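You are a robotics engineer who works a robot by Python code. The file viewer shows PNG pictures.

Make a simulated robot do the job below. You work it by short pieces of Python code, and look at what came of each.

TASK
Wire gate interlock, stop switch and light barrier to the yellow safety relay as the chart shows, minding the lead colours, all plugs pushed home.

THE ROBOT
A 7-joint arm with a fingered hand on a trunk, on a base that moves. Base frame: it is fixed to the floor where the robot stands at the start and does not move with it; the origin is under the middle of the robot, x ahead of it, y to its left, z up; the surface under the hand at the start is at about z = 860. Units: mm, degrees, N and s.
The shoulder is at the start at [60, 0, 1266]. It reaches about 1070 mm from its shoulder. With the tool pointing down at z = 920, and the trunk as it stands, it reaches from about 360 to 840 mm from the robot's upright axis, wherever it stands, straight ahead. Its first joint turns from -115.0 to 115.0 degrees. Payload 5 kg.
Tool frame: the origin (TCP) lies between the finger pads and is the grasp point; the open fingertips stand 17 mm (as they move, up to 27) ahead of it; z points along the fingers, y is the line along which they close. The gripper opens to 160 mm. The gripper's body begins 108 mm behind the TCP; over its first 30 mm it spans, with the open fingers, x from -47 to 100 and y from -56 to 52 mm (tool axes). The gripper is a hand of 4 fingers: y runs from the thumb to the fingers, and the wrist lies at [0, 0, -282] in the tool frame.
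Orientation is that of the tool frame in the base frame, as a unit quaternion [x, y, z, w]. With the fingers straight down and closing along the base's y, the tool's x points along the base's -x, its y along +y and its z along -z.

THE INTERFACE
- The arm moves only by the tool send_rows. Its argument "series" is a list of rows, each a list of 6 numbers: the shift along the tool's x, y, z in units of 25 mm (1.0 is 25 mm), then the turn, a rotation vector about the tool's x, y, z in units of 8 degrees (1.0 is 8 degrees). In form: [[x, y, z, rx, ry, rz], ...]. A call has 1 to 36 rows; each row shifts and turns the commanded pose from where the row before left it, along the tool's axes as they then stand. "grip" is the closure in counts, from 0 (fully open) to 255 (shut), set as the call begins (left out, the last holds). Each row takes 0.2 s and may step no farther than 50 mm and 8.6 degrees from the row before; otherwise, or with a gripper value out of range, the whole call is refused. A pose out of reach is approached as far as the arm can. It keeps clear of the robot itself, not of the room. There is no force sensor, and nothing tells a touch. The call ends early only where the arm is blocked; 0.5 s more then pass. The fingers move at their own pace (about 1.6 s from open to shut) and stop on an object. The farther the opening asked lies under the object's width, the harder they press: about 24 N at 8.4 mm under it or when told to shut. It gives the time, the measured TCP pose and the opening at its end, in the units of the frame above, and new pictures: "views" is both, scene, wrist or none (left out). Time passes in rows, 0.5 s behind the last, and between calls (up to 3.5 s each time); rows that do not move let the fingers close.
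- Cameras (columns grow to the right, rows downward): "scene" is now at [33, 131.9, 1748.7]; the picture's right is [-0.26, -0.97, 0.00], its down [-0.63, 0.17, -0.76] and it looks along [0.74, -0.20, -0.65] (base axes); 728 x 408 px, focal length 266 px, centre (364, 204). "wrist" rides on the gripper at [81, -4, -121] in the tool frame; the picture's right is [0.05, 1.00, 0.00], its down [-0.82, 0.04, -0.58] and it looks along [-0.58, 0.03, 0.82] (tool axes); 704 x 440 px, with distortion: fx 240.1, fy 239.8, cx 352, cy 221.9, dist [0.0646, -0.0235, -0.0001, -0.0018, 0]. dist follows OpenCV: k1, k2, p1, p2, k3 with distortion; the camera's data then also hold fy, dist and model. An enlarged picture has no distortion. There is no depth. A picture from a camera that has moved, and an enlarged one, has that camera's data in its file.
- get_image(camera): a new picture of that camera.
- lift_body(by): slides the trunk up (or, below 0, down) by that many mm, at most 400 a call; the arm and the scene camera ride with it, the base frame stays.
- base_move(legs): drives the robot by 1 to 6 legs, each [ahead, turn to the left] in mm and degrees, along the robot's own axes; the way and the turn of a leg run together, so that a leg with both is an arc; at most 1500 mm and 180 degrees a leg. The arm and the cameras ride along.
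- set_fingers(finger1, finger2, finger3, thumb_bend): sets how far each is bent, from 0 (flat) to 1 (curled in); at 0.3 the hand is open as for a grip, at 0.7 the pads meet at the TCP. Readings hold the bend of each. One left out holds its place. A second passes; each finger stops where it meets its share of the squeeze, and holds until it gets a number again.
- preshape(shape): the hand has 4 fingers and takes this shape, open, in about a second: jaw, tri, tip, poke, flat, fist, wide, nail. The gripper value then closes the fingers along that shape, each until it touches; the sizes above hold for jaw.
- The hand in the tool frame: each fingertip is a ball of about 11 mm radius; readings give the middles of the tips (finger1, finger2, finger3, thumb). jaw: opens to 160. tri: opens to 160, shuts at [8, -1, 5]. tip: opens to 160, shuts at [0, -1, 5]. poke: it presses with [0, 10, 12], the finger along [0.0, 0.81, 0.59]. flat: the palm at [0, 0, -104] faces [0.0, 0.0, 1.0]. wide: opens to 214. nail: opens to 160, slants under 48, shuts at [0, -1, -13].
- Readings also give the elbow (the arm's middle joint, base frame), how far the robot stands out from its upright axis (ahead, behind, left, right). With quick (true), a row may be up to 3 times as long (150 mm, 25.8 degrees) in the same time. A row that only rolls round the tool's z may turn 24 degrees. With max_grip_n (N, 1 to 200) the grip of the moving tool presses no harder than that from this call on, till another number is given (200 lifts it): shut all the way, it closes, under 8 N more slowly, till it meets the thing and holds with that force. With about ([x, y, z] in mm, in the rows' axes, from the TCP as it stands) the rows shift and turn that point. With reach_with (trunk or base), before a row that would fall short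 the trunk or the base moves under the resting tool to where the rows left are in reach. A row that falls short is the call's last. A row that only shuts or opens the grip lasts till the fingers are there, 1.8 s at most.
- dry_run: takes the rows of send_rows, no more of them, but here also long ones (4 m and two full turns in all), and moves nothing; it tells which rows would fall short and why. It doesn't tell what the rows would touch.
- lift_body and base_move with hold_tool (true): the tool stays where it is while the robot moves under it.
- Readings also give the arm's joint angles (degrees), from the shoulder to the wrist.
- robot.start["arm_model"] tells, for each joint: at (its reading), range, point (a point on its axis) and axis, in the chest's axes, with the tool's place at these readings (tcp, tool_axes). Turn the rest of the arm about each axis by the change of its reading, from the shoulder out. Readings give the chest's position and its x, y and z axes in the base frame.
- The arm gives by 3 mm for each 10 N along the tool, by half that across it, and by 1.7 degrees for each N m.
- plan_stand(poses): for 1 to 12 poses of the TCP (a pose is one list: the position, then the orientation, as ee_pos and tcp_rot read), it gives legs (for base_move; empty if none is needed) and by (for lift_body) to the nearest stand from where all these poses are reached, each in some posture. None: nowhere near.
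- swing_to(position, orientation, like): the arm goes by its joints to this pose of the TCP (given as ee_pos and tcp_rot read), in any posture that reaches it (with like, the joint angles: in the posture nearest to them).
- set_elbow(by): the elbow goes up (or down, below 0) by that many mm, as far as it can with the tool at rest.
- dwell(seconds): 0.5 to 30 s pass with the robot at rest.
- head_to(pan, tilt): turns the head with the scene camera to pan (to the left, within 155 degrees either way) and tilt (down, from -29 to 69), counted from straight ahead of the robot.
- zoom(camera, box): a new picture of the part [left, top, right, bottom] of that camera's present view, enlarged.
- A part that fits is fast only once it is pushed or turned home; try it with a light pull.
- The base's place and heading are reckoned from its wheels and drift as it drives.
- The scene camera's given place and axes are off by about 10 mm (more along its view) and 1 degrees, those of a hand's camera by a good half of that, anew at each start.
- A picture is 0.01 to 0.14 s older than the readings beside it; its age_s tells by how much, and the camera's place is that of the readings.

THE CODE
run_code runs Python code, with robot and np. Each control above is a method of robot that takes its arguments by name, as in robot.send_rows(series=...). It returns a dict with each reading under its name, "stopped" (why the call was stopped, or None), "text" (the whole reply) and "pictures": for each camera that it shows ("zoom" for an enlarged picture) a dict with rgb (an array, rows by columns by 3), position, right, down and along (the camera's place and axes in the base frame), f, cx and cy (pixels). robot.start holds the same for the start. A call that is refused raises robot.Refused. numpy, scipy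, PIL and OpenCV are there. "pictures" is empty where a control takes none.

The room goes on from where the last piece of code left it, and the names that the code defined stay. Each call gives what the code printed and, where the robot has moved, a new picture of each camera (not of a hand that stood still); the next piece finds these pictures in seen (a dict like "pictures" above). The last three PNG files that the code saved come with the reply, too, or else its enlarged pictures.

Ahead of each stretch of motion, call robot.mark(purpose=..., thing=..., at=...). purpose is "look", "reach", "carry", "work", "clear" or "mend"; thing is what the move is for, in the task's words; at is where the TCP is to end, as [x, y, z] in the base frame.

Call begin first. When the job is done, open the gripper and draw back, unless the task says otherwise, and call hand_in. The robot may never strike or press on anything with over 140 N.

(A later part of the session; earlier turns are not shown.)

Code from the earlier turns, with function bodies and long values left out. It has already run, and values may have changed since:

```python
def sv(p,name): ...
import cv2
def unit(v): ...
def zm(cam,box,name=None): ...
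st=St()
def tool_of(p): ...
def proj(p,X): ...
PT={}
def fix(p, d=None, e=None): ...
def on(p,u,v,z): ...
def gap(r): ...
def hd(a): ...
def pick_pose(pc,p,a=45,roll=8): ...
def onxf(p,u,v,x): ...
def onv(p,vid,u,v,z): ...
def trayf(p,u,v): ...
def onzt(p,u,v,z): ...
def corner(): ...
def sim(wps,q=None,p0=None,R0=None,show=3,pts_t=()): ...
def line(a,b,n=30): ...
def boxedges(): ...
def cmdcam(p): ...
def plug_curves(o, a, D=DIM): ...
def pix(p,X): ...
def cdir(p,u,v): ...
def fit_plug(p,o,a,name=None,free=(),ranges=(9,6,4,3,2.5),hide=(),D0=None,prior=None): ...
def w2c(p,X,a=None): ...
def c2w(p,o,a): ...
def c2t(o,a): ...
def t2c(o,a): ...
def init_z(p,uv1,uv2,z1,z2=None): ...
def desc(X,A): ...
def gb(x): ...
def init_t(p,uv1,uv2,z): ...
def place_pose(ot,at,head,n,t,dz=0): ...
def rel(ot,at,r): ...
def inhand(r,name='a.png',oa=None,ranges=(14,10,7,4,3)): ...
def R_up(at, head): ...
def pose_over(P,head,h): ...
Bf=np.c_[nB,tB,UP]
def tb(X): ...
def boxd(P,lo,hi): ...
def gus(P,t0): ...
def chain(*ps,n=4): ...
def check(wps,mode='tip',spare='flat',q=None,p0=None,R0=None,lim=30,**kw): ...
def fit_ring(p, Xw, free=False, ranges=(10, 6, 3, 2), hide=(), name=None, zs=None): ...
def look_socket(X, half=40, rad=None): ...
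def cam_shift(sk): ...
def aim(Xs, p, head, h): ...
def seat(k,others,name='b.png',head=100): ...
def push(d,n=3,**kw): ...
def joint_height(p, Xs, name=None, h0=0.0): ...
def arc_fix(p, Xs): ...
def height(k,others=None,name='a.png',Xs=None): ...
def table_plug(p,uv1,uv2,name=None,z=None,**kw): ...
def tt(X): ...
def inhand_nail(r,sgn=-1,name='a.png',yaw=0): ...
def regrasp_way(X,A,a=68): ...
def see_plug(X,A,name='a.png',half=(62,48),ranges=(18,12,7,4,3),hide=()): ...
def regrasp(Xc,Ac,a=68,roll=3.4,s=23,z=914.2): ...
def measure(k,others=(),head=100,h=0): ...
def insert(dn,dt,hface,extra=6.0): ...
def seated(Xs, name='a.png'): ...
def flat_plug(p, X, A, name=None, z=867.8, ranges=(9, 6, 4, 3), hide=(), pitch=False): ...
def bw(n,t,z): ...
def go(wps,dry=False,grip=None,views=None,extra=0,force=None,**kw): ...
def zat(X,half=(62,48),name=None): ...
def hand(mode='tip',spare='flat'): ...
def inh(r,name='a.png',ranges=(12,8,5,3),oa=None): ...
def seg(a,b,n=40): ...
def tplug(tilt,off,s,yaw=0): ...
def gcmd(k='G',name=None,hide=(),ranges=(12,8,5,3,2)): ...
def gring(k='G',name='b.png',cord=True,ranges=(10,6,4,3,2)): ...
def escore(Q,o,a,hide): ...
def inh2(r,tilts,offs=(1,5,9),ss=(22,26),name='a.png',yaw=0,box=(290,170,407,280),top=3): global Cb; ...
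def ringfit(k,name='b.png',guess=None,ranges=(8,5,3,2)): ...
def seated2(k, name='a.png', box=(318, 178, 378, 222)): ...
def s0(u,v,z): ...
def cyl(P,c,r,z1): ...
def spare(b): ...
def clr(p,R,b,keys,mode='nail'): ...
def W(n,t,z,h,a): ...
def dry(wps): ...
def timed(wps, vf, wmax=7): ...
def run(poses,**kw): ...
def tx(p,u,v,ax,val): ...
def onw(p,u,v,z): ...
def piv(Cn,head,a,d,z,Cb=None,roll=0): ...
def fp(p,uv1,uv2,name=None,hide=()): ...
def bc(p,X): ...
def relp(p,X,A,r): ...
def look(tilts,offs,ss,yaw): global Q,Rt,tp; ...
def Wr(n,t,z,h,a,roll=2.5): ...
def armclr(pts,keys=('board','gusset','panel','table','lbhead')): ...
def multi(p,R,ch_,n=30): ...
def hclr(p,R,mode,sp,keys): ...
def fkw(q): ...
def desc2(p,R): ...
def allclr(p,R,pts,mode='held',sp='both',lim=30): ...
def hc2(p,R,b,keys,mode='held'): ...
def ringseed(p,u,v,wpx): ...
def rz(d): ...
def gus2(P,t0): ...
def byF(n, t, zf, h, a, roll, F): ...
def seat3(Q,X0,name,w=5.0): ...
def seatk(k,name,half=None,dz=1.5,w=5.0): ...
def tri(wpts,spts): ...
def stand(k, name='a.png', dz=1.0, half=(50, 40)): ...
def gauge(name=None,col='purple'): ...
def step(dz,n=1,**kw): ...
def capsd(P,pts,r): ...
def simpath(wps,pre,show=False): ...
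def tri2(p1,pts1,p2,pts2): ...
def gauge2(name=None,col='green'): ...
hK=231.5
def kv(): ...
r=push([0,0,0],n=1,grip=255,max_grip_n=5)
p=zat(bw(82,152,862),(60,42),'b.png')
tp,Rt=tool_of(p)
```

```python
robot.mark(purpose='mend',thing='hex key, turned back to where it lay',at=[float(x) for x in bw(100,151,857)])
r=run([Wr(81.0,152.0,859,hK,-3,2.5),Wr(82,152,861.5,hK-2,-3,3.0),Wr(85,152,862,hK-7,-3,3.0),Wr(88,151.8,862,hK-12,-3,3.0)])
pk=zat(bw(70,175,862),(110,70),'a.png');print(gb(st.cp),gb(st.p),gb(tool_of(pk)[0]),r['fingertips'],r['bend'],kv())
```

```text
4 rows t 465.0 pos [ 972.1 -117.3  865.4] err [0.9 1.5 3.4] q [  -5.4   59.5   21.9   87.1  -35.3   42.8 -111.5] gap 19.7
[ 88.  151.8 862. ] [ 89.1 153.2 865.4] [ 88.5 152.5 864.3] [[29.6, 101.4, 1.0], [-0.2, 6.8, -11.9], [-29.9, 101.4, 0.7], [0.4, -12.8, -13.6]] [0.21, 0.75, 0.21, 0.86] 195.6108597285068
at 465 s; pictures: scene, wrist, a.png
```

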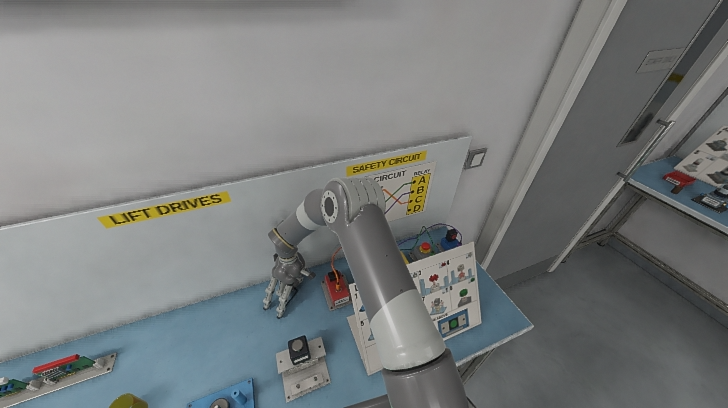

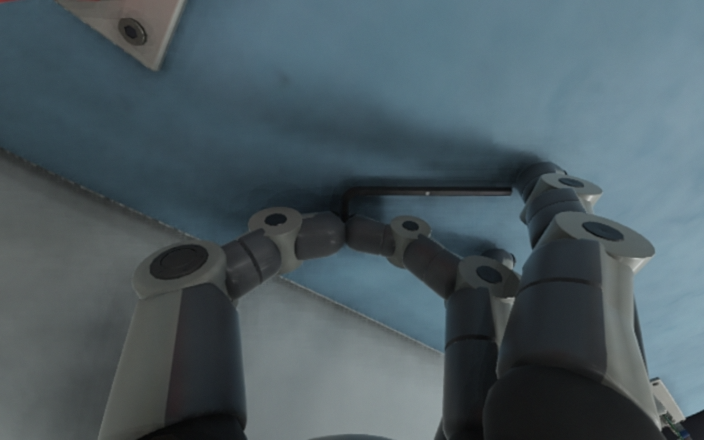

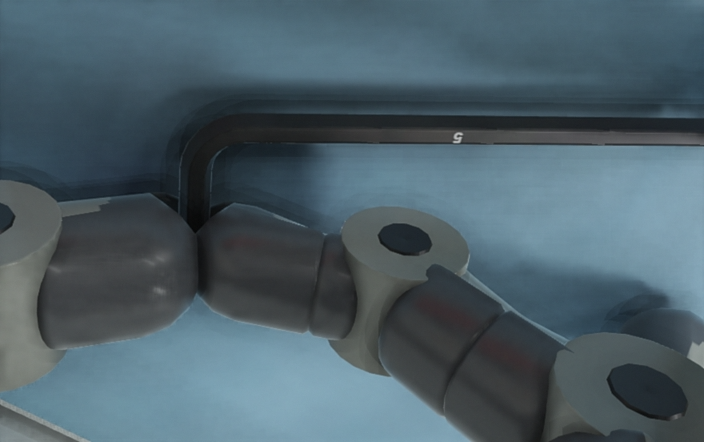

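```python
a_,b_=gb(on(pk,260,128,866)),gb(on(pk,690,131,864));hk=np.degrees(np.arctan2(b_[1]-a_[1],b_[0]-a_[0]));print(a_,b_,hk)
hF=(hK-12)-(hk-108.6);print(hF)
hF=float(np.clip(hF,194,203))
wC=[Wr(94,151.4,865,(hK-12+hF)/2,-3,3),Wr(100,151,863,hF,-3,3),Wr(100,151,858,hF,-3,2.5)]
check(wC,'held','both')
r=go(wC,vmax=6,wmax=5)
pk=zat(bw(82,185,862),(120,75),'a.png');print(gb(st.cp),gb(st.p),gb(tool_of(pk)[0]),r['fingertips'],r['bend'],kv())
```

```text
[ 66.4 144.4 866. ] [ 16.8 204.6 864. ] 129.48580151290957
198.61419848709042
5 rows; ik err 0.0 q end [-10.  60.  16.  86. -30.  40. -92.] min|q6| 40.0 {'panel': (12, 3, 'arm'), 'table': (-16, 4, [30.0, 94.0, 5.0])}
t 466.9 pos [ 984.9 -118.5  863.3] err [ 1.7 -0.1  5.3] rot err [1.58 0.92 0.18] q [ -7.8  59.6  18.   85.7 -29.6  41.2 -94.4] 
 bend [0.21, 0.75, 0.22, 0.86] tips [[29.6, 101.4, 1.0], [-0.2, 6.8, -11.9], [-29.7, 101.3, 2.1], [0.4, -12.8, -13.6]] gap 19.7 elbow [747.8, -288.1, 1426.7]
[100. 151. 858.] [101.7 150.8 863.3] [ 99.7 152.3 862.9] [[29.6, 101.4, 1.0], [-0.2, 6.8, -11.9], [-29.7, 101.3, 2.1], [0.4, -12.8, -13.6]] [0.21, 0.75, 0.22, 0.86] 195.52036199095022
at 467 s; pictures: scene, wrist, a.png
```

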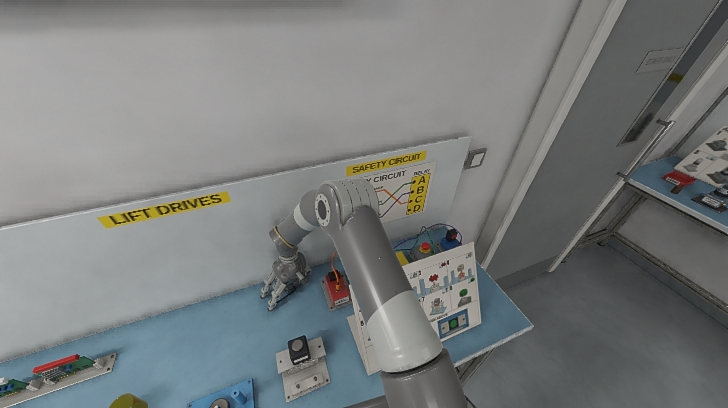

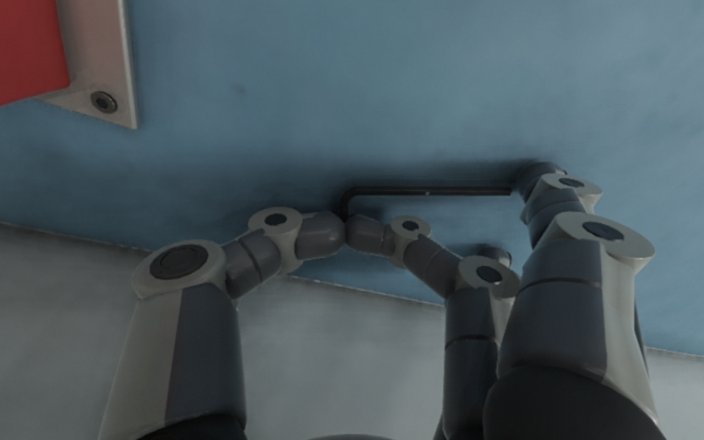

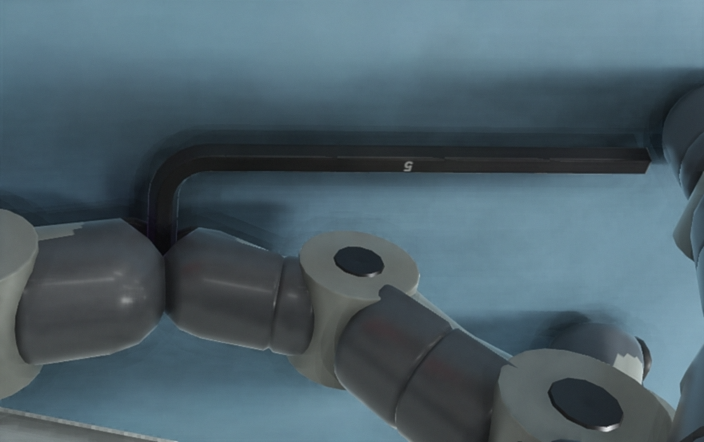

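```python
robot.mark(purpose='clear',thing='hex key, back where it lay',at=[float(x) for x in st.cp+[0,0,40]])
r=push([0,0,1.5],n=2,grip=222,max_grip_n=200)
pk=zat(bw(82,185,862),(120,75),'a.png')
for h,a in ((180,0),(180,8),(170,0),(160,0),(160,-8),(190,5),(150,-8)):
    print(h,a,end=' ')
    wG=[Wr(98,151,895,hF,-3,2.5),Wr(50,110,990,(hF+h)/2,a/2,1),Wr(-5,10,1010,h,a,0),Wr(0,0,975,h,a,0),Wr(0,0,914,h,a,0)]
    check(wG,'nail','both',lim=25)
```

```text
t 468.7 None pos [ 984.6 -118.6  860.1] err [ 1.4 -0.2  0.6] tips [0.6, 21.3, -12.5] [-0.3, -23.2, -13.8] 44.5 [0.08, 0.7, 0.03, 0.55]
180 0 13 rows; ik err 0.0 q end [  1.  42.  11. 111. -24.  33. -84.] min|q6| 33.0 {'board': (15, 8, [85.0, -4.0, -122.0]), 'panel': (13, 0, 'arm'), 'table': (1, 0, [30.0, 94.0, 5.0]), 'gate': (11, 12, [0.0, 23.0, -12.0]), 'plugs': (4, 11, [0.0, 23.0, -12.0]), 'plugG': (4, 11, [0.0, 23.0, -12.0]), 'cordO': (11, 10, [0.0, 23.0, -12.0])}
180 8 13 rows; ik err 0.0 q end [  1.  46.  12. 103. -26.  47. -91.] min|q6| 41.0 {'panel': (13, 0, 'arm'), 'table': (1, 0, [30.0, 94.0, 5.0]), 'gate': (11, 12, [0.0, 23.0, -12.0]), 'gatehead': (24, 12, [0.0, -26.0, -14.0]), 'plugs': (4, 11, [0.0, 23.0, -12.0]), 'plugG': (4, 11, [0.0, 23.0, -12.0]), 'cordO': (10, 10, [0.0, 23.0, -12.0])}
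170 0 13 rows; ik err 0.0 q end [ -1.  42.   9. 111. -22.  33. -76.] min|q6| 33.0 {'board': (21, 8, [85.0, -4.0, -122.0]), 'panel': (13, 0, 'arm'), 'table': (1, 0, [30.0, 94.0, 5.0]), 'gate': (11, 12, [0.0, 23.0, -12.0]), 'gatehead': (22, 12, [0.0, 30.0, -15.0]), 'plugs': (4, 11, [0.0, 23.0, -12.0]), 'plugG': (4, 11, [0.0, 23.0, -12.0]), 'cordO': (10, 10, [0.0, 23.0, -12.0])}
160 0 13 rows; ik err 0.0 q end [ -2.  42.   7. 111. -19.  32. -68.] min|q6| 32.0 {'panel': (13, 0, 'arm'), 'table': (1, 0, [30.0, 94.0, 5.0]), 'gate': (11, 12, [0.0, 23.0, -12.0]), 'gatehead': (17, 12, [0.0, 30.0, -15.0]), 'plugs': (4, 12, [0.0, 23.0, -12.0]), 'plugG': (4, 12, [0.0, 23.0, -12.0]), 'cordO': (8, 10, [0.0, 23.0, -12.0])}
160 -8 13 rows; ik err 0.0 q end [ -8.  39.   2. 117. -20.  19. -57.] min|q6| 19.0 {'panel': (13, 0, 'arm'), 'table': (1, 0, [30.0, 94.0, 5.0]), 'gate': (11, 12, [0.0, 23.0, -12.0]), 'gatehead': (19, 12, [0.0, 30.0, -15.0]), 'plugs': (4, 11, [0.0, 23.0, -12.0]), 'plugG': (4, 11, [0.0, 23.0, -12.0]), 'cordO': (9, 10, [0.0, 23.0, -12.0])}
190 5 13 rows; ik err 0.0 q end [  2.  45.  13. 106. -28.  42. -96.] min|q6| 41.0 {'panel': (13, 0, 'arm'), 'table': (1, 0, [30.0, 94.0, 5.0]), 'gate': (11, 12, [0.0, 23.0, -12.0]), 'gatehead': (20, 12, [0.0, -26.0, -14.0]), 'plugs': (4, 11, [0.0, 23.0, -12.0]), 'plugG': (4, 11, [0.0, 23.0, -12.0]), 'cordO': (11, 10, [0.0, -26.0, -14.0])}
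150 -8 13 rows; ik err 0.0 q end [-11.  40.  -1. 117. -19.  20. -48.] min|q6| 20.0 {'panel': (13, 0, 'arm'), 'table': (1, 0, [30.0, 94.0, 5.0]), 'gate': (11, 12, [0.0, 23.0, -12.0]), 'gatehead': (13, 12, [0.0, 38.0, -17.0]), 'plugs': (4, 11, [0.0, 23.0, -12.0]), 'plugG': (4, 11, [0.0, 23.0, -12.0]), 'cordO': (7, 10, [0.0, 23.0, -12.0])}
at 469 s; pictures: scene, wrist, a.png
```

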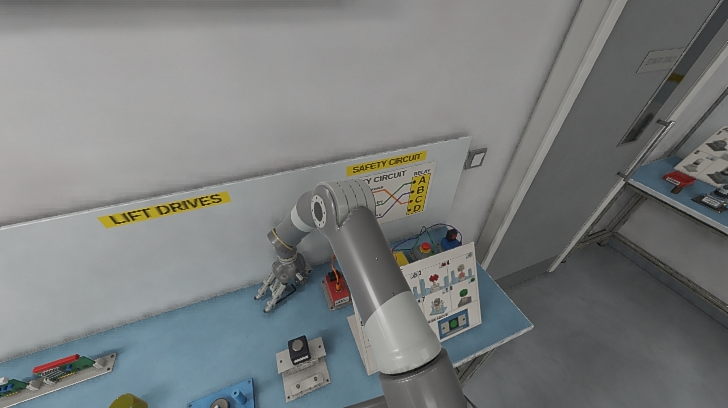

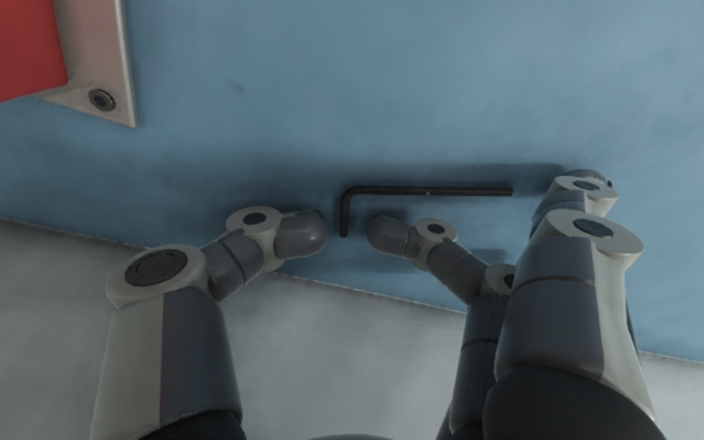

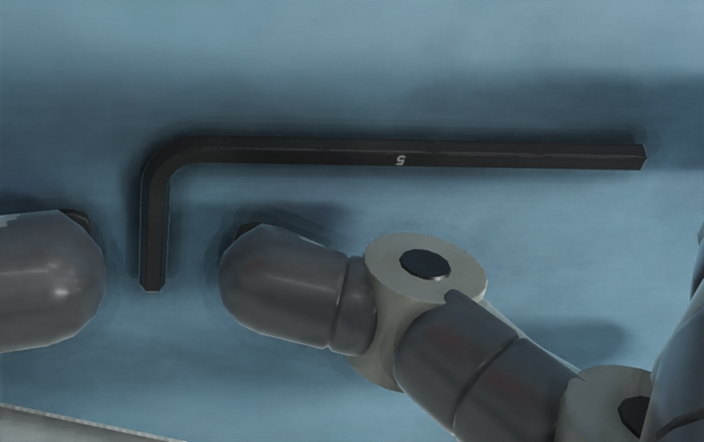

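```python
for nm,(u,v) in dict(end=(643,157),l1=(210,150),send=(152,285)).items(): print(nm,gb(on(pk,u,v,862.5)))
a_,b_=gb(on(pk,210,150,862.5)),gb(on(pk,643,157,862.5));print('heading',np.degrees(np.arctan2(b_[1]-a_[1],b_[0]-a_[0])))
wG=[Wr(99,151,890,hF,-3,2.5),Wr(55,115,985,190,1,1),Wr(-2,12,1015,181,4,0),Wr(-2,-1,985,180,4,0)]
check(wG,'nail','flat',lim=30)
robot.mark(purpose='mend',thing='orange plug at the gate interlock, to press it home',at=[float(x) for x in wG[-1][0]])
r=go(wG,vmax=35,extra=1)
X,A,p=stand('G','b.png')
tp,Rt=tool_of(p);print(gb(tp),gb(X))
```

```text
end [ 50.  228.3 862.5]
l1 [ 77.1 151.2 862.5]
send [110.9 152.8 862.5]
heading 109.36614497497278
11 rows; ik err 0.0 q end [  3.  36.  14. 108. -25.  48. -92.] min|q6| 41.0 {'board': (25, 9, [85.0, -4.0, -122.0]), 'panel': (13, 0, 'arm'), 'table': (16, 0, [0.0, -26.0, -14.0]), 'cordO': (28, 10, [0.0, 23.0, -12.0])}
t 471.3 pos [ 898.4 -279.2  986.1] err [1.6 0.6 1.1] rot err [0.42 0.15 0.02] q [  4.1  36.2  15.  107.8 -25.1  48.7 -92.2] 
 bend [0.02, 0.7, 0.02, 0.55] tips [[29.9, 123.8, -15.4], [0.6, 21.3, -12.5], [-30.3, 121.8, -13.1], [-0.3, -23.2, -13.8]] gap 44.5 elbow [659.8, -356.9, 1554.4]
G face-PT [-1.7 -1.1  2.7] lean [-3.   0.6] rms 0.56
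[ -2.3  -1.2 985.3] [ -1.7  -1.1 906.2]
at 471 s; pictures: scene, wrist, b.png
```

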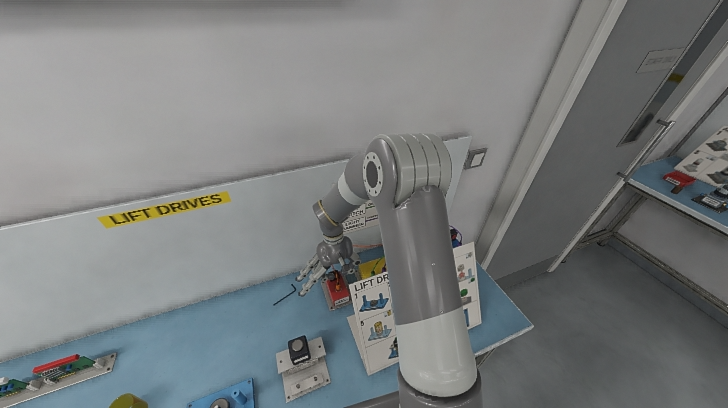

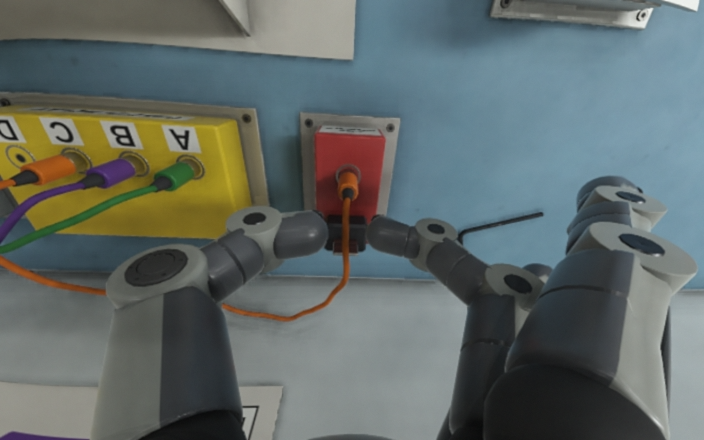

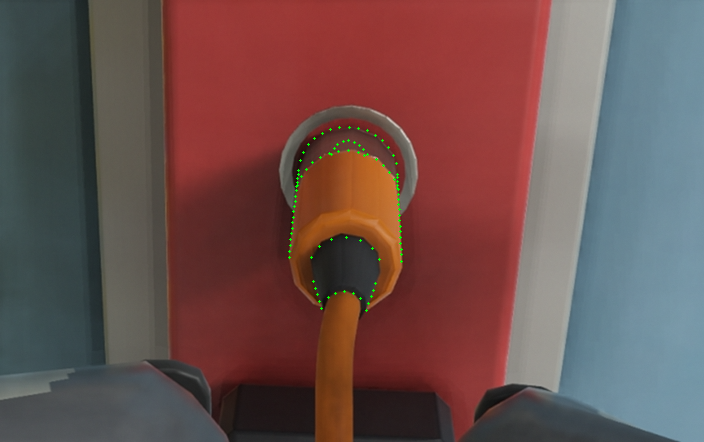

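```python
wG=[Wr(-1.6,0.6,950,180,4,0),Wr(-1.6,0.6,914,180,4,0)]
robot.mark(purpose='mend',thing='orange plug at the gate interlock, to press it home',at=[float(x) for x in wG[-1][0]])
r=go(wG,grip=214,vmax=22,extra=1)
inh2(r,(-4,),offs=(-2,0,2),ss=(23,26),name='a.png',box=(290,160,407,270))
seatk('G','b.png')
print(gb(st.cp),gb(st.p))
```

```text
t 472.9 pos [ 898.1 -279.6  915.1] err [ 1.1 -1.4  1.1] rot err [0.42 0.15 0.02] q [  1.4  44.   11.7 107.  -23.9  40.2 -89. ] 
 bend [0.02, 0.69, 0.02, 0.54] tips [[29.9, 123.8, -15.4], [-0.1, 23.1, -10.7], [-30.3, 121.8, -13.1], [-0.3, -25.4, -14.4]] gap 48.6 elbow [696.6, -350.6, 1513.4]
25.3 pinch s -22.2 off [-0.  -0.9 -0. ] tilt -1.5 yaw -0.2
23.2 pinch s -24.3 off [-0.6 -0.8  0. ] tilt 4.5 yaw -1.2
22.5 pinch s -22.9 off [-0.3 -0.8 -0. ] tilt 0.7 yaw -0.6
face [-0.92 -0.31  9.73] pinch s -22.3 off [ 0.1 -0.9  0. ] tilt -1.6 yaw -0.1 rms 0.64
G uv 349 218 dist 153 elev 62 b.png shift [-0.2 -0.8 -0.2] joint 1.35
[-1.60e+00  6.00e-01  9.14e+02] [-7.000e-01 -9.000e-01  9.151e+02]
at 473 s; pictures: scene, wrist, a.png, b.png
```

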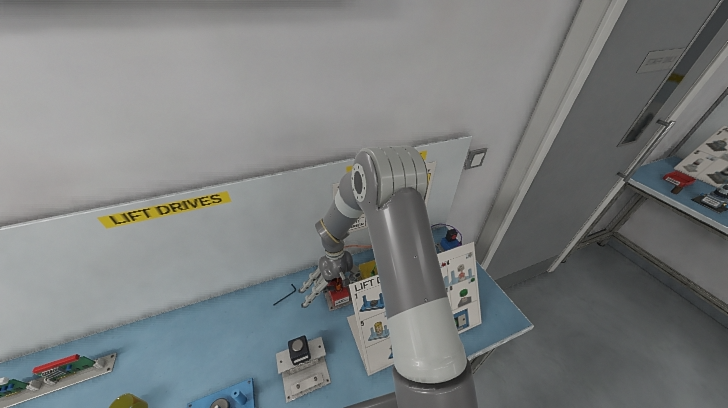

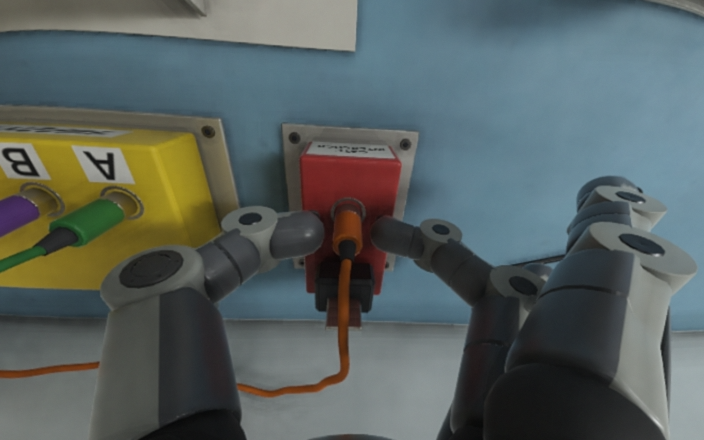

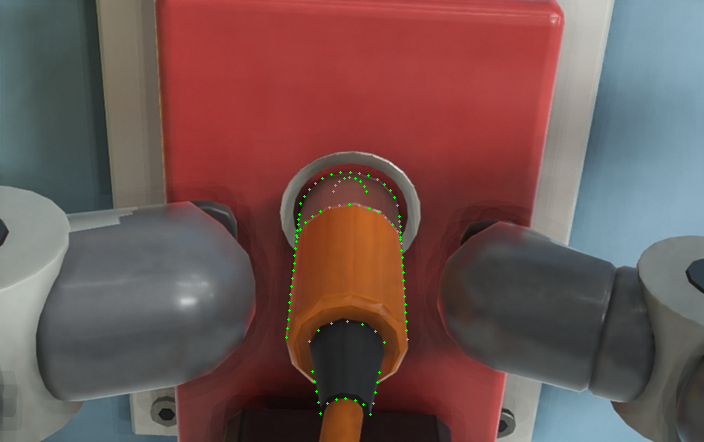

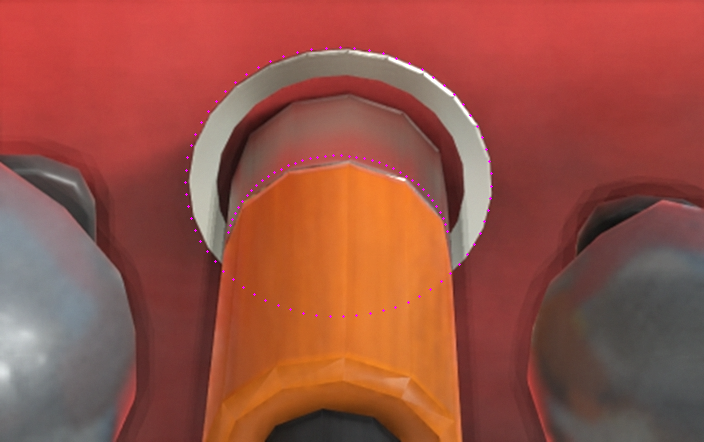

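```python
d=bw(0,1.0,1.0)-bw(0,0,0)
r=push(d,n=2,grip=255,max_grip_n=200)
def gaugeG(name=None):
    p=zm('wrist',[324,186,372,232],name);im=cv2.GaussianBlur(p['rgb'].astype(np.float32),(0,0),1.2);H_,W_=im.shape[:2];k=H_/46.
    band=im[:,int(W_*0.47):int(W_*0.53)].mean(1)
    s=band[:,1]-band[:,2]
    thr=0.5*s[-30:].mean();i=len(s)-20
    while s[i]>thr: i-=1
    vj=i+(thr-s[i])/(s[i+1]-s[i])
    y=band[:,1];g=(y[6:]-y[:-6]);top=int(vj-6.0*k);j=int(np.argmax(g[:top]));vr=j+3+0.5*(g[j-1]-g[j+1])/(g[j-1]-2*g[j]+g[j+1])
    mm=1/(k*0.85);print(f'cmd {st.cp[2]:.1f} ring px {vr:.1f} joint px {vj:.1f} diff {vj-vr:.1f} px = {(vj-vr)*mm:.2f} mm; hand {-vr*mm:.2f} cmd-hand {st.cp[2]+vr*mm:.2f}');return p
gaugeG('a.png');seatk('G','b.png')
```

```text
t 475.3 None pos [ 898.4 -278.5  915.3] err [ 1.5 -1.3  0.3] tips [-0.1, 15.0, -11.5] [0.0, -17.5, -13.9] 32.6 [0.27, 0.73, 0.2, 0.58]
cmd 915.0 ring px 107.9 joint px 237.4 diff 129.5 px = 15.86 mm; hand -13.21 cmd-hand 928.21
G uv 344 218 dist 153 elev 61 b.png shift [-1.2  0.9 -0.6] joint 1.65
at 475 s; pictures: scene, wrist, a.png, b.png
```

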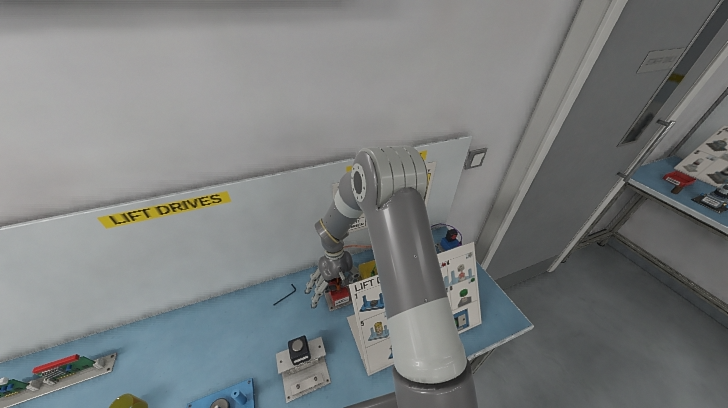

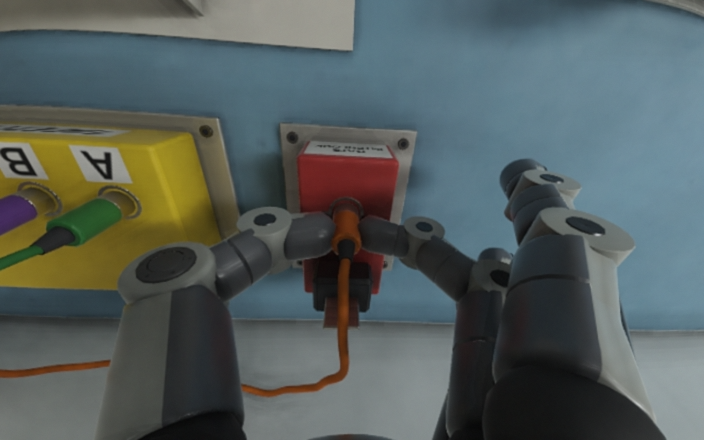

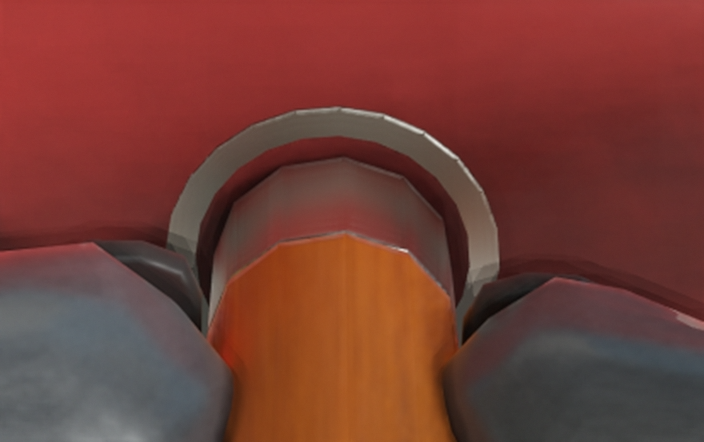

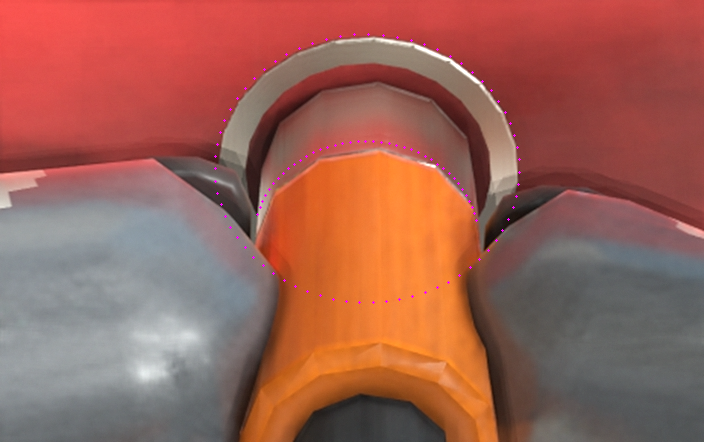

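```python
robot.mark(purpose='work',thing='orange plug, pressed home in the gate interlock',at=[float(x) for x in st.cp+[0,0,-10]])
r=step(-10,3)
print(st.p,gap(r),r['fingertips'])
gaugeG('a.png');seatk('G','b.png')
```

```text
[ 900.2 -277.9  912.9] 32.8 [[29.6, 94.3, 5.3], [0.4, 14.8, -13.3], [-30.4, 98.3, 3.6], [0.5, -17.9, -15.6]]
cmd 905.0 ring px 116.8 joint px 252.4 diff 135.6 px = 16.60 mm; hand -14.30 cmd-hand 919.30
G uv 346 218 dist 152 elev 61 b.png shift [-0.2 -0.3 -0.2] joint 2.0
at 476 s; pictures: scene, wrist, a.png, b.png
```

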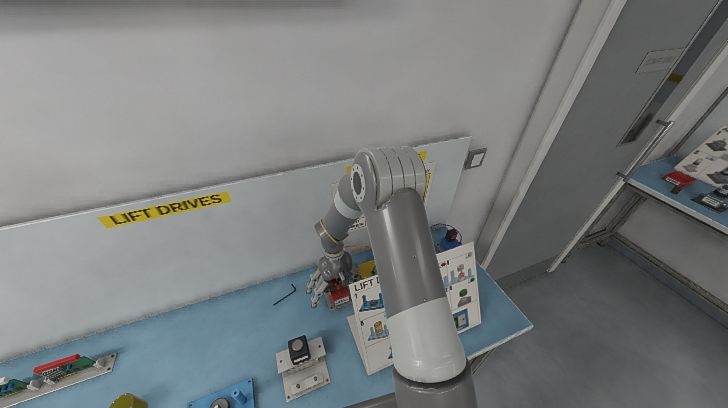

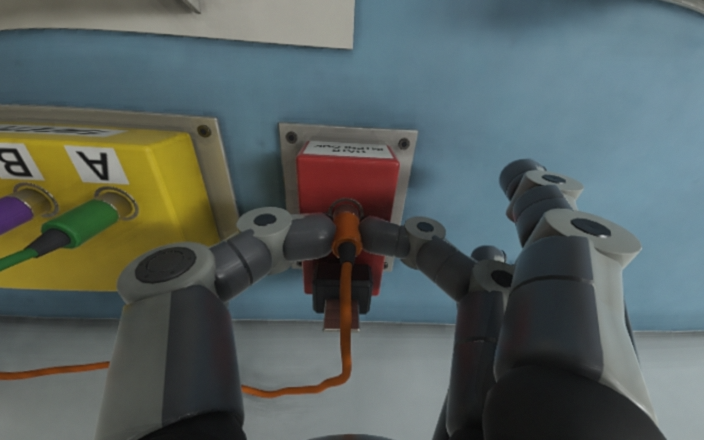

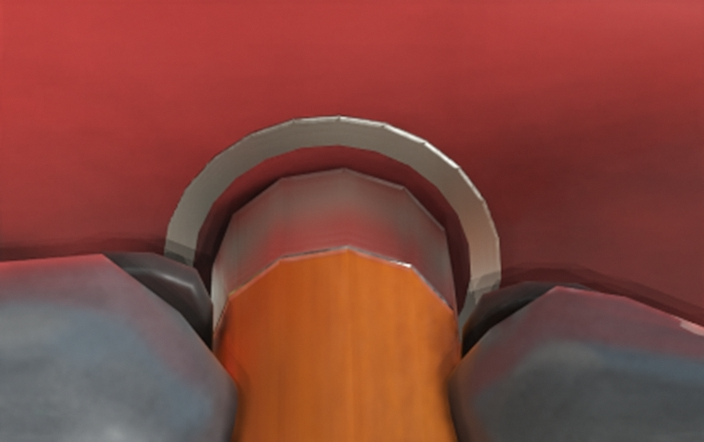

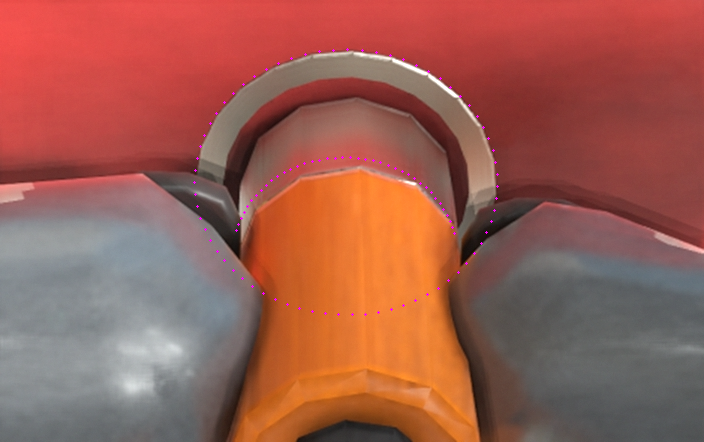

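```python
def leanG(name='a.png'):
    inh2(st.r,(-4,0),offs=(-2,0,2),ss=(22,),name=name,box=(290,160,407,270),top=2)
    tp,Rt=tool_of(st.Q);print('lean n,t (deg, top relative)',-np.degrees(((Rt@st.at)@Bf)[:2]).round(1),'face',gb(tp+Rt@st.ot))
leanG()
```

```text
23.8 pinch s -22.9 off [ 0.9 -0.9 -0. ] tilt -0.6 yaw -2.0
23.8 pinch s -22.8 off [ 0.9 -0.9 -0. ] tilt -0.6 yaw -2.0
face [-0.68 -1.5   8.41] pinch s -22.8 off [ 0.9 -0.9 -0. ] tilt -0.5 yaw -2.0 rms 0.71
lean n,t (deg, top relative) [3.4 1.6] face [ 1.000e-01 -3.000e-01  9.048e+02]
at 476 s; pictures: a.png
```

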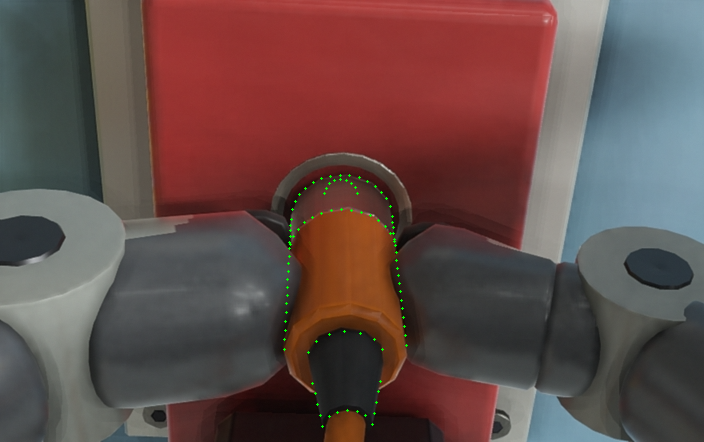

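```python
d=bw(-3.0,-1.2,0)-bw(0,0,0)
r=push(d,n=2)
gaugeG('b.png');leanG()
```

```text
t 477.1 None pos [ 898.2 -278.2  913.4] err [4.2 0.5 8.4] tips [0.4, 14.8, -13.3] [0.5, -17.9, -15.6] 32.8 [0.27, 0.73, 0.25, 0.58]
cmd 905.0 ring px 132.0 joint px 256.8 diff 124.8 px = 15.28 mm; hand -16.16 cmd-hand 921.16
22.7 pinch s -22.5 off [ 0.7 -0.9 -0. ] tilt -2.4 yaw -1.8
19.3 pinch s -24.7 off [ 1.7 -1.  -0.1] tilt 0.6 yaw -2.2
face [-1.21 -1.31  8.02] pinch s -22.5 off [ 0.7 -0.9  0. ] tilt -2.4 yaw -1.8 rms 0.57
lean n,t (deg, top relative) [1.3 1.3] face [-1.000e+00 -5.000e-01  9.044e+02]
at 477 s; pictures: scene, wrist, b.png, a.png
```

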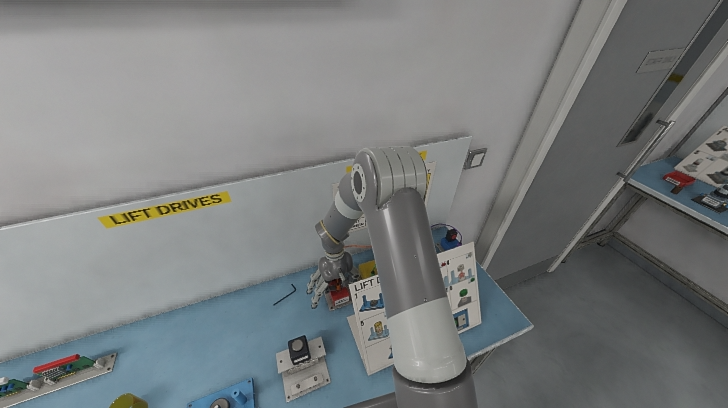

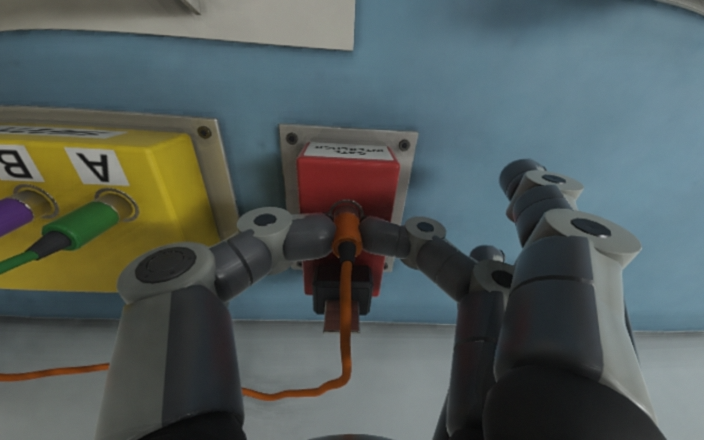

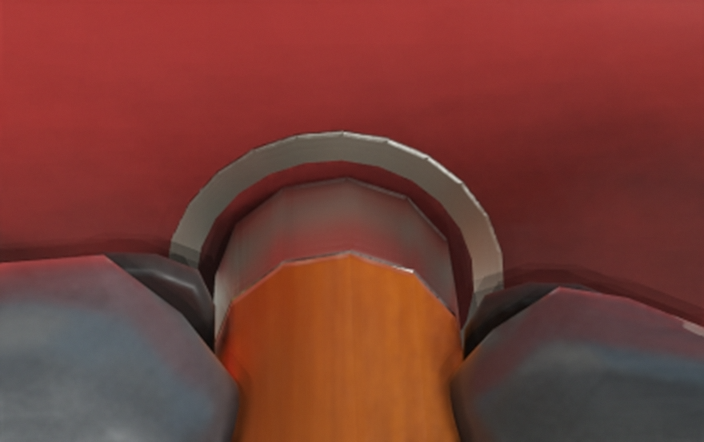

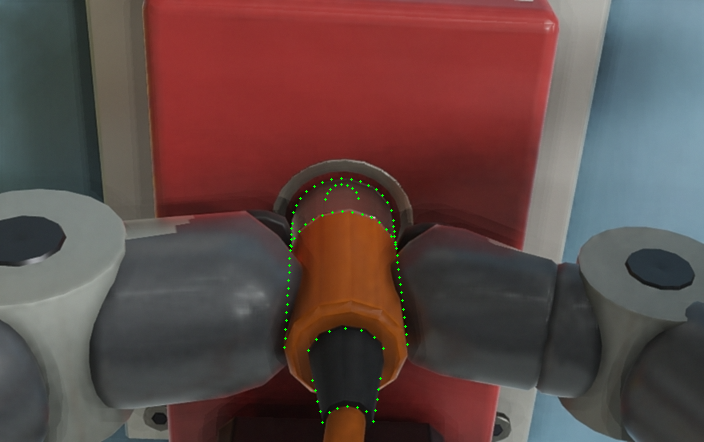

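```python
d=bw(-1.6,-1.5,-1.5)-bw(0,0,0)
r=push(d,n=2)
p=gaugeG('b.png');leanG()
q=fix(p);v=q['position']-PT['G'];c=unit([v[0],v[1],0]);X0=PT['G']+[0,0,0.5]
print('flush diff px',proj(q,X0+7.75*c+[0,0,9.83])[0][1]-proj(q,X0+11.15*c)[0][1],'px per mm z',proj(q,X0+7.75*c+[0,0,10.83])[0][1]-proj(q,X0+7.75*c+[0,0,9.83])[0][1])
seatk('G','c.png')
```

```text
t 477.7 None pos [ 897.8 -278.5  913.3] err [5.2 1.8 9.8] tips [0.4, 14.8, -13.3] [0.5, -17.9, -15.6] 32.8 [0.27, 0.73, 0.26, 0.58]
cmd 903.5 ring px 138.8 joint px 260.0 diff 121.1 px = 14.83 mm; hand -17.00 cmd-hand 920.50
23.0 pinch s -22.3 off [ 0.7 -1.   0. ] tilt -3.1 yaw -1.4
20.9 pinch s -25.8 off [ 4.3 -1.1 -0.4] tilt 4.2 yaw -1.8
face [-1.53 -1.15  7.89] pinch s -22.4 off [ 0.8 -1.   0. ] tilt -3.0 yaw -1.4 rms 0.56
lean n,t (deg, top relative) [0.7 0.8] face [ -1.2  -1.1 904.5]
flush diff px 122.75500004092152 px per mm z 8.150483895913624
G uv 348 222 dist 152 elev 60 c.png shift [-0.7 -1.1 -0.5] joint -0.6
at 478 s; pictures: scene, wrist, b.png, a.png, c.png
```

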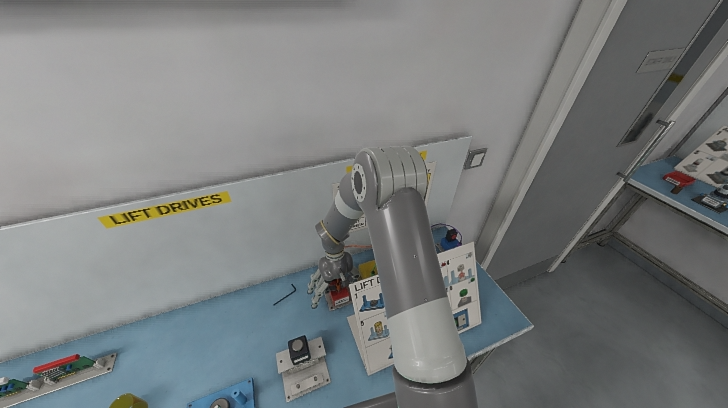

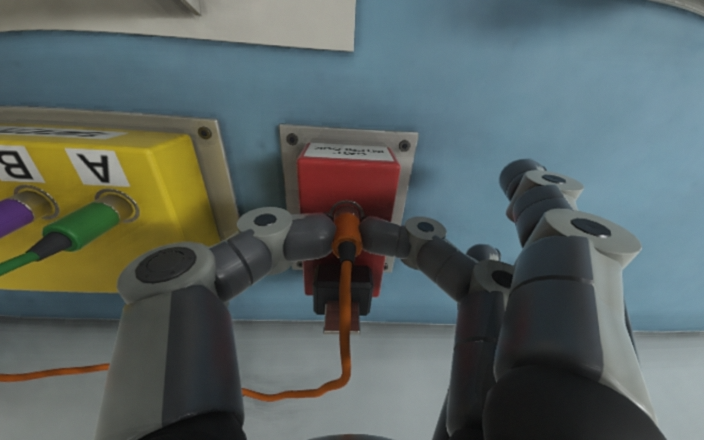

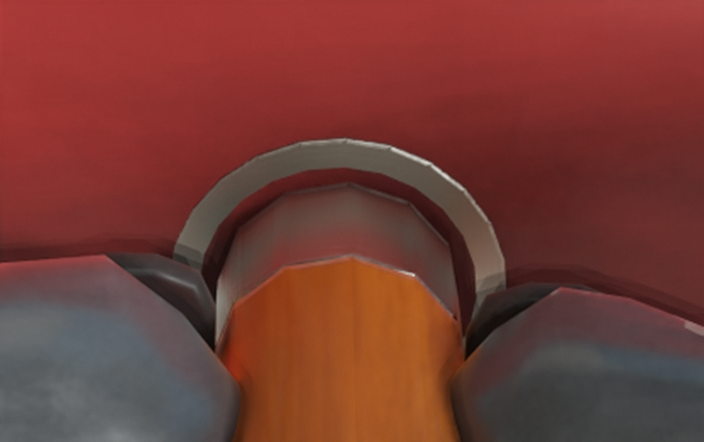

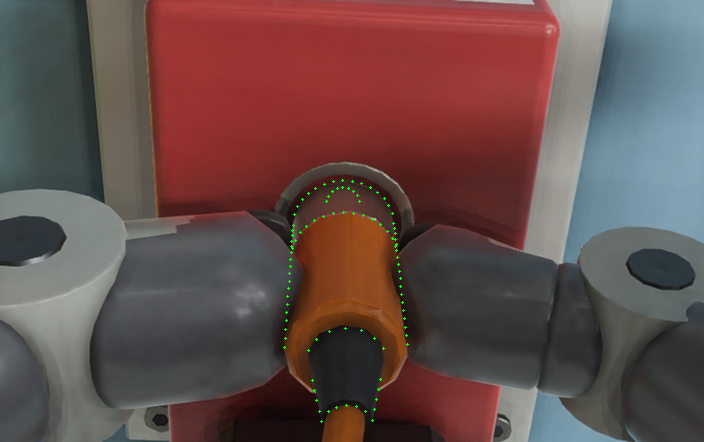

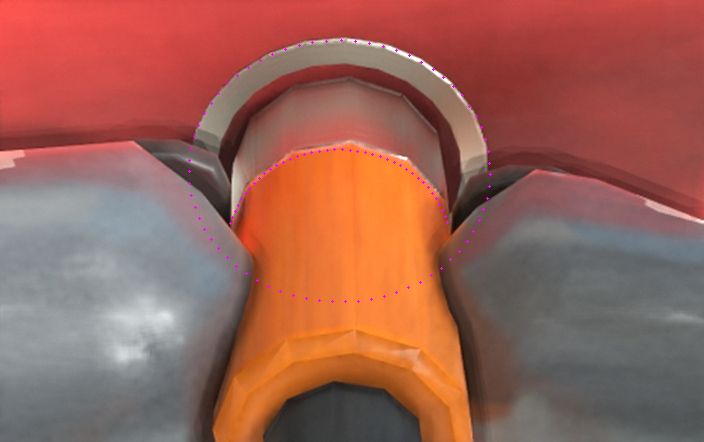

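```python
robot.mark(purpose='work',thing='orange plug in the gate interlock, light pull to check it',at=[895.6,-278.0,914.6])
r=push(np.array([895.5,-278.1,913.0])-st.cp,n=3)
gaugeG()
r=push([0,0,1.6],n=1)
gaugeG('b.png');leanG()
```

```text
t 478.5 None pos [ 897.3 -277.6  914.4] err [1.8 0.5 1.4] tips [0.2, 15.1, -11.7] [-0.2, -18.2, -15.2] 33.5 [0.27, 0.73, 0.26, 0.58]
cmd 913.0 ring px 129.5 joint px 248.5 diff 119.1 px = 14.58 mm; hand -15.85 cmd-hand 928.85
t 479.0 None pos [ 897.  -277.9  914.7] err [1.5 0.2 0.1] tips [0.2, 15.1, -11.7] [0.5, -17.4, -14.1] 32.6 [0.27, 0.73, 0.26, 0.58]
cmd 914.6 ring px 122.9 joint px 241.5 diff 118.6 px = 14.52 mm; hand -15.05 cmd-hand 929.65
23.1 pinch s -23.0 off [ 0.5 -0.3  0. ] tilt -3.7 yaw -1.5
21.4 pinch s -27.2 off [ 4.7 -0.5 -0.3] tilt 4.0 yaw -1.9
face [-1.74 -1.48 10.2 ] pinch s -23.2 off [ 0.6 -0.3  0. ] tilt -3.6 yaw -1.5 rms 0.53
lean n,t (deg, top relative) [0.7 1. ] face [-8.000e-01 -5.000e-01  9.045e+02]
at 479 s; pictures: scene, wrist, b.png, a.png
```

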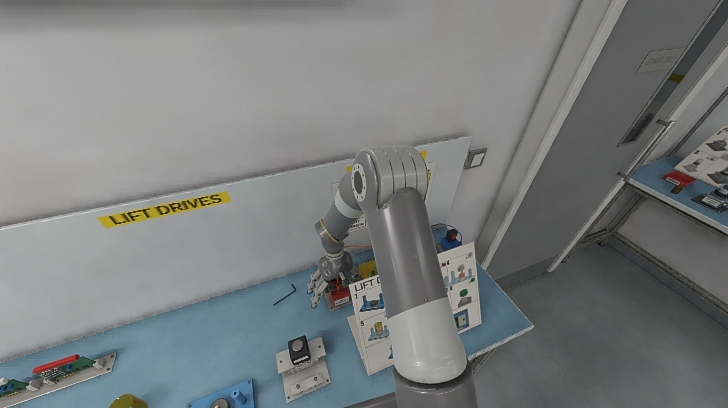

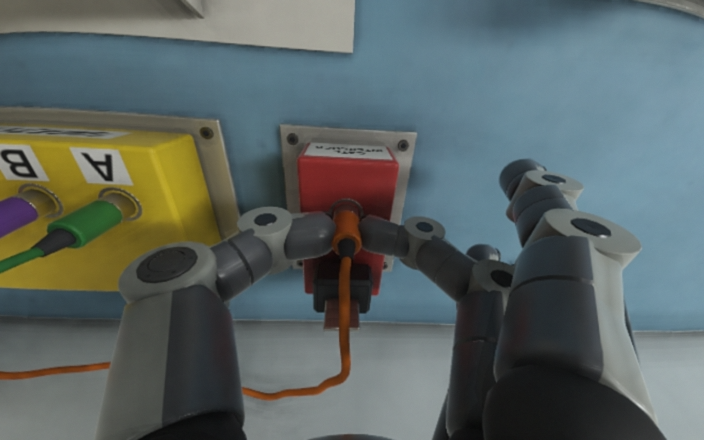

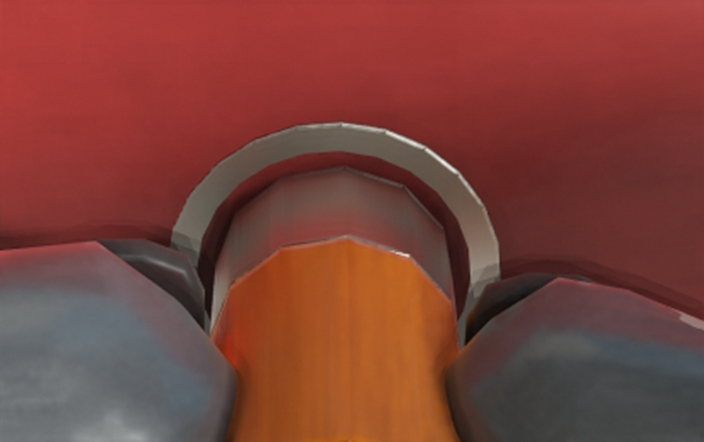

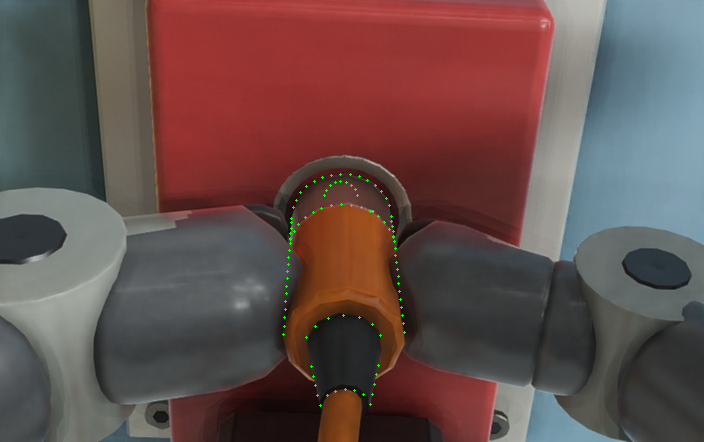

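```python
robot.mark(purpose='clear',thing='orange plug in the gate interlock',at=[float(x) for x in bw(-1,0,1020)])
r=push([0,0,-1.5],n=1)
r=push([0,0,0],n=1,grip=212)
gaugeG('b.png');leanG()
c0=gb(st.cp);print(c0)
wU=[Wr(c0[0]+0.5,c0[1],960,180,4,0),Wr(c0[0],c0[1]+1,1015,180,4,0)]
q_=check(wU,'nail','flat')
wV=[Wr(10,45,1075,170,3,0),Wr(15,110,1110,150,0,0)]
check(wV,'open','flat',q=q_,p0=wU[-1][0],R0=wU[-1][1],lim=60)
```

```text
t 479.3 None pos [ 897.2 -277.8  914.5] err [1.7 0.3 1.4] tips [0.2, 15.1, -11.7] [0.5, -17.4, -14.1] 32.6 [0.27, 0.73, 0.26, 0.58]
t 481.6 None pos [ 897.3 -277.7  914.4] err [1.8 0.4 1.3] tips [0.2, 23.9, -11.9] [-0.2, -25.9, -13.5] 49.8 [0.02, 0.68, 0.02, 0.54]
cmd 913.1 ring px 120.5 joint px 241.1 diff 120.6 px = 14.77 mm; hand -14.75 cmd-hand 927.85
25.1 pinch s -22.6 off [0.1 0.1 0. ] tilt -2.9 yaw -1.5
23.0 pinch s -23.1 off [-0.2  0.2  0. ] tilt -1.1 yaw -1.9
face [-1.28 -1.69  9.78] pinch s -22.5 off [0.1 0.1 0. ] tilt -2.9 yaw -1.5 rms 0.54
lean n,t (deg, top relative) [1.3 1. ] face [-1.000e+00 -6.000e-01  9.046e+02]
[-3.100e+00  8.000e-01  9.131e+02]
5 rows; ik err 0.0 q end [  3.  33.  14. 108. -24.  52. -94.] min|q6| 41.0 {'board': (26, 3, [85.0, -4.0, -122.0]), 'gate': (24, 0, [0.0, 23.0, -12.0]), 'plugs': (5, 0, [0.0, 23.0, -12.0]), 'plugG': (5, 0, [0.0, 23.0, -12.0]), 'cordO': (11, 0, [0.0, -26.0, -14.0])}
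7 rows; ik err 0.0 q end [-12.  25.  11. 103. -22.  62. -59.] min|q6| 54.0 {'board': (39, 0, [85.0, -4.0, -122.0]), 'panel': (46, 6, [-30.0, 124.0, -14.0])}
at 482 s; pictures: scene, wrist, b.png, a.png
```

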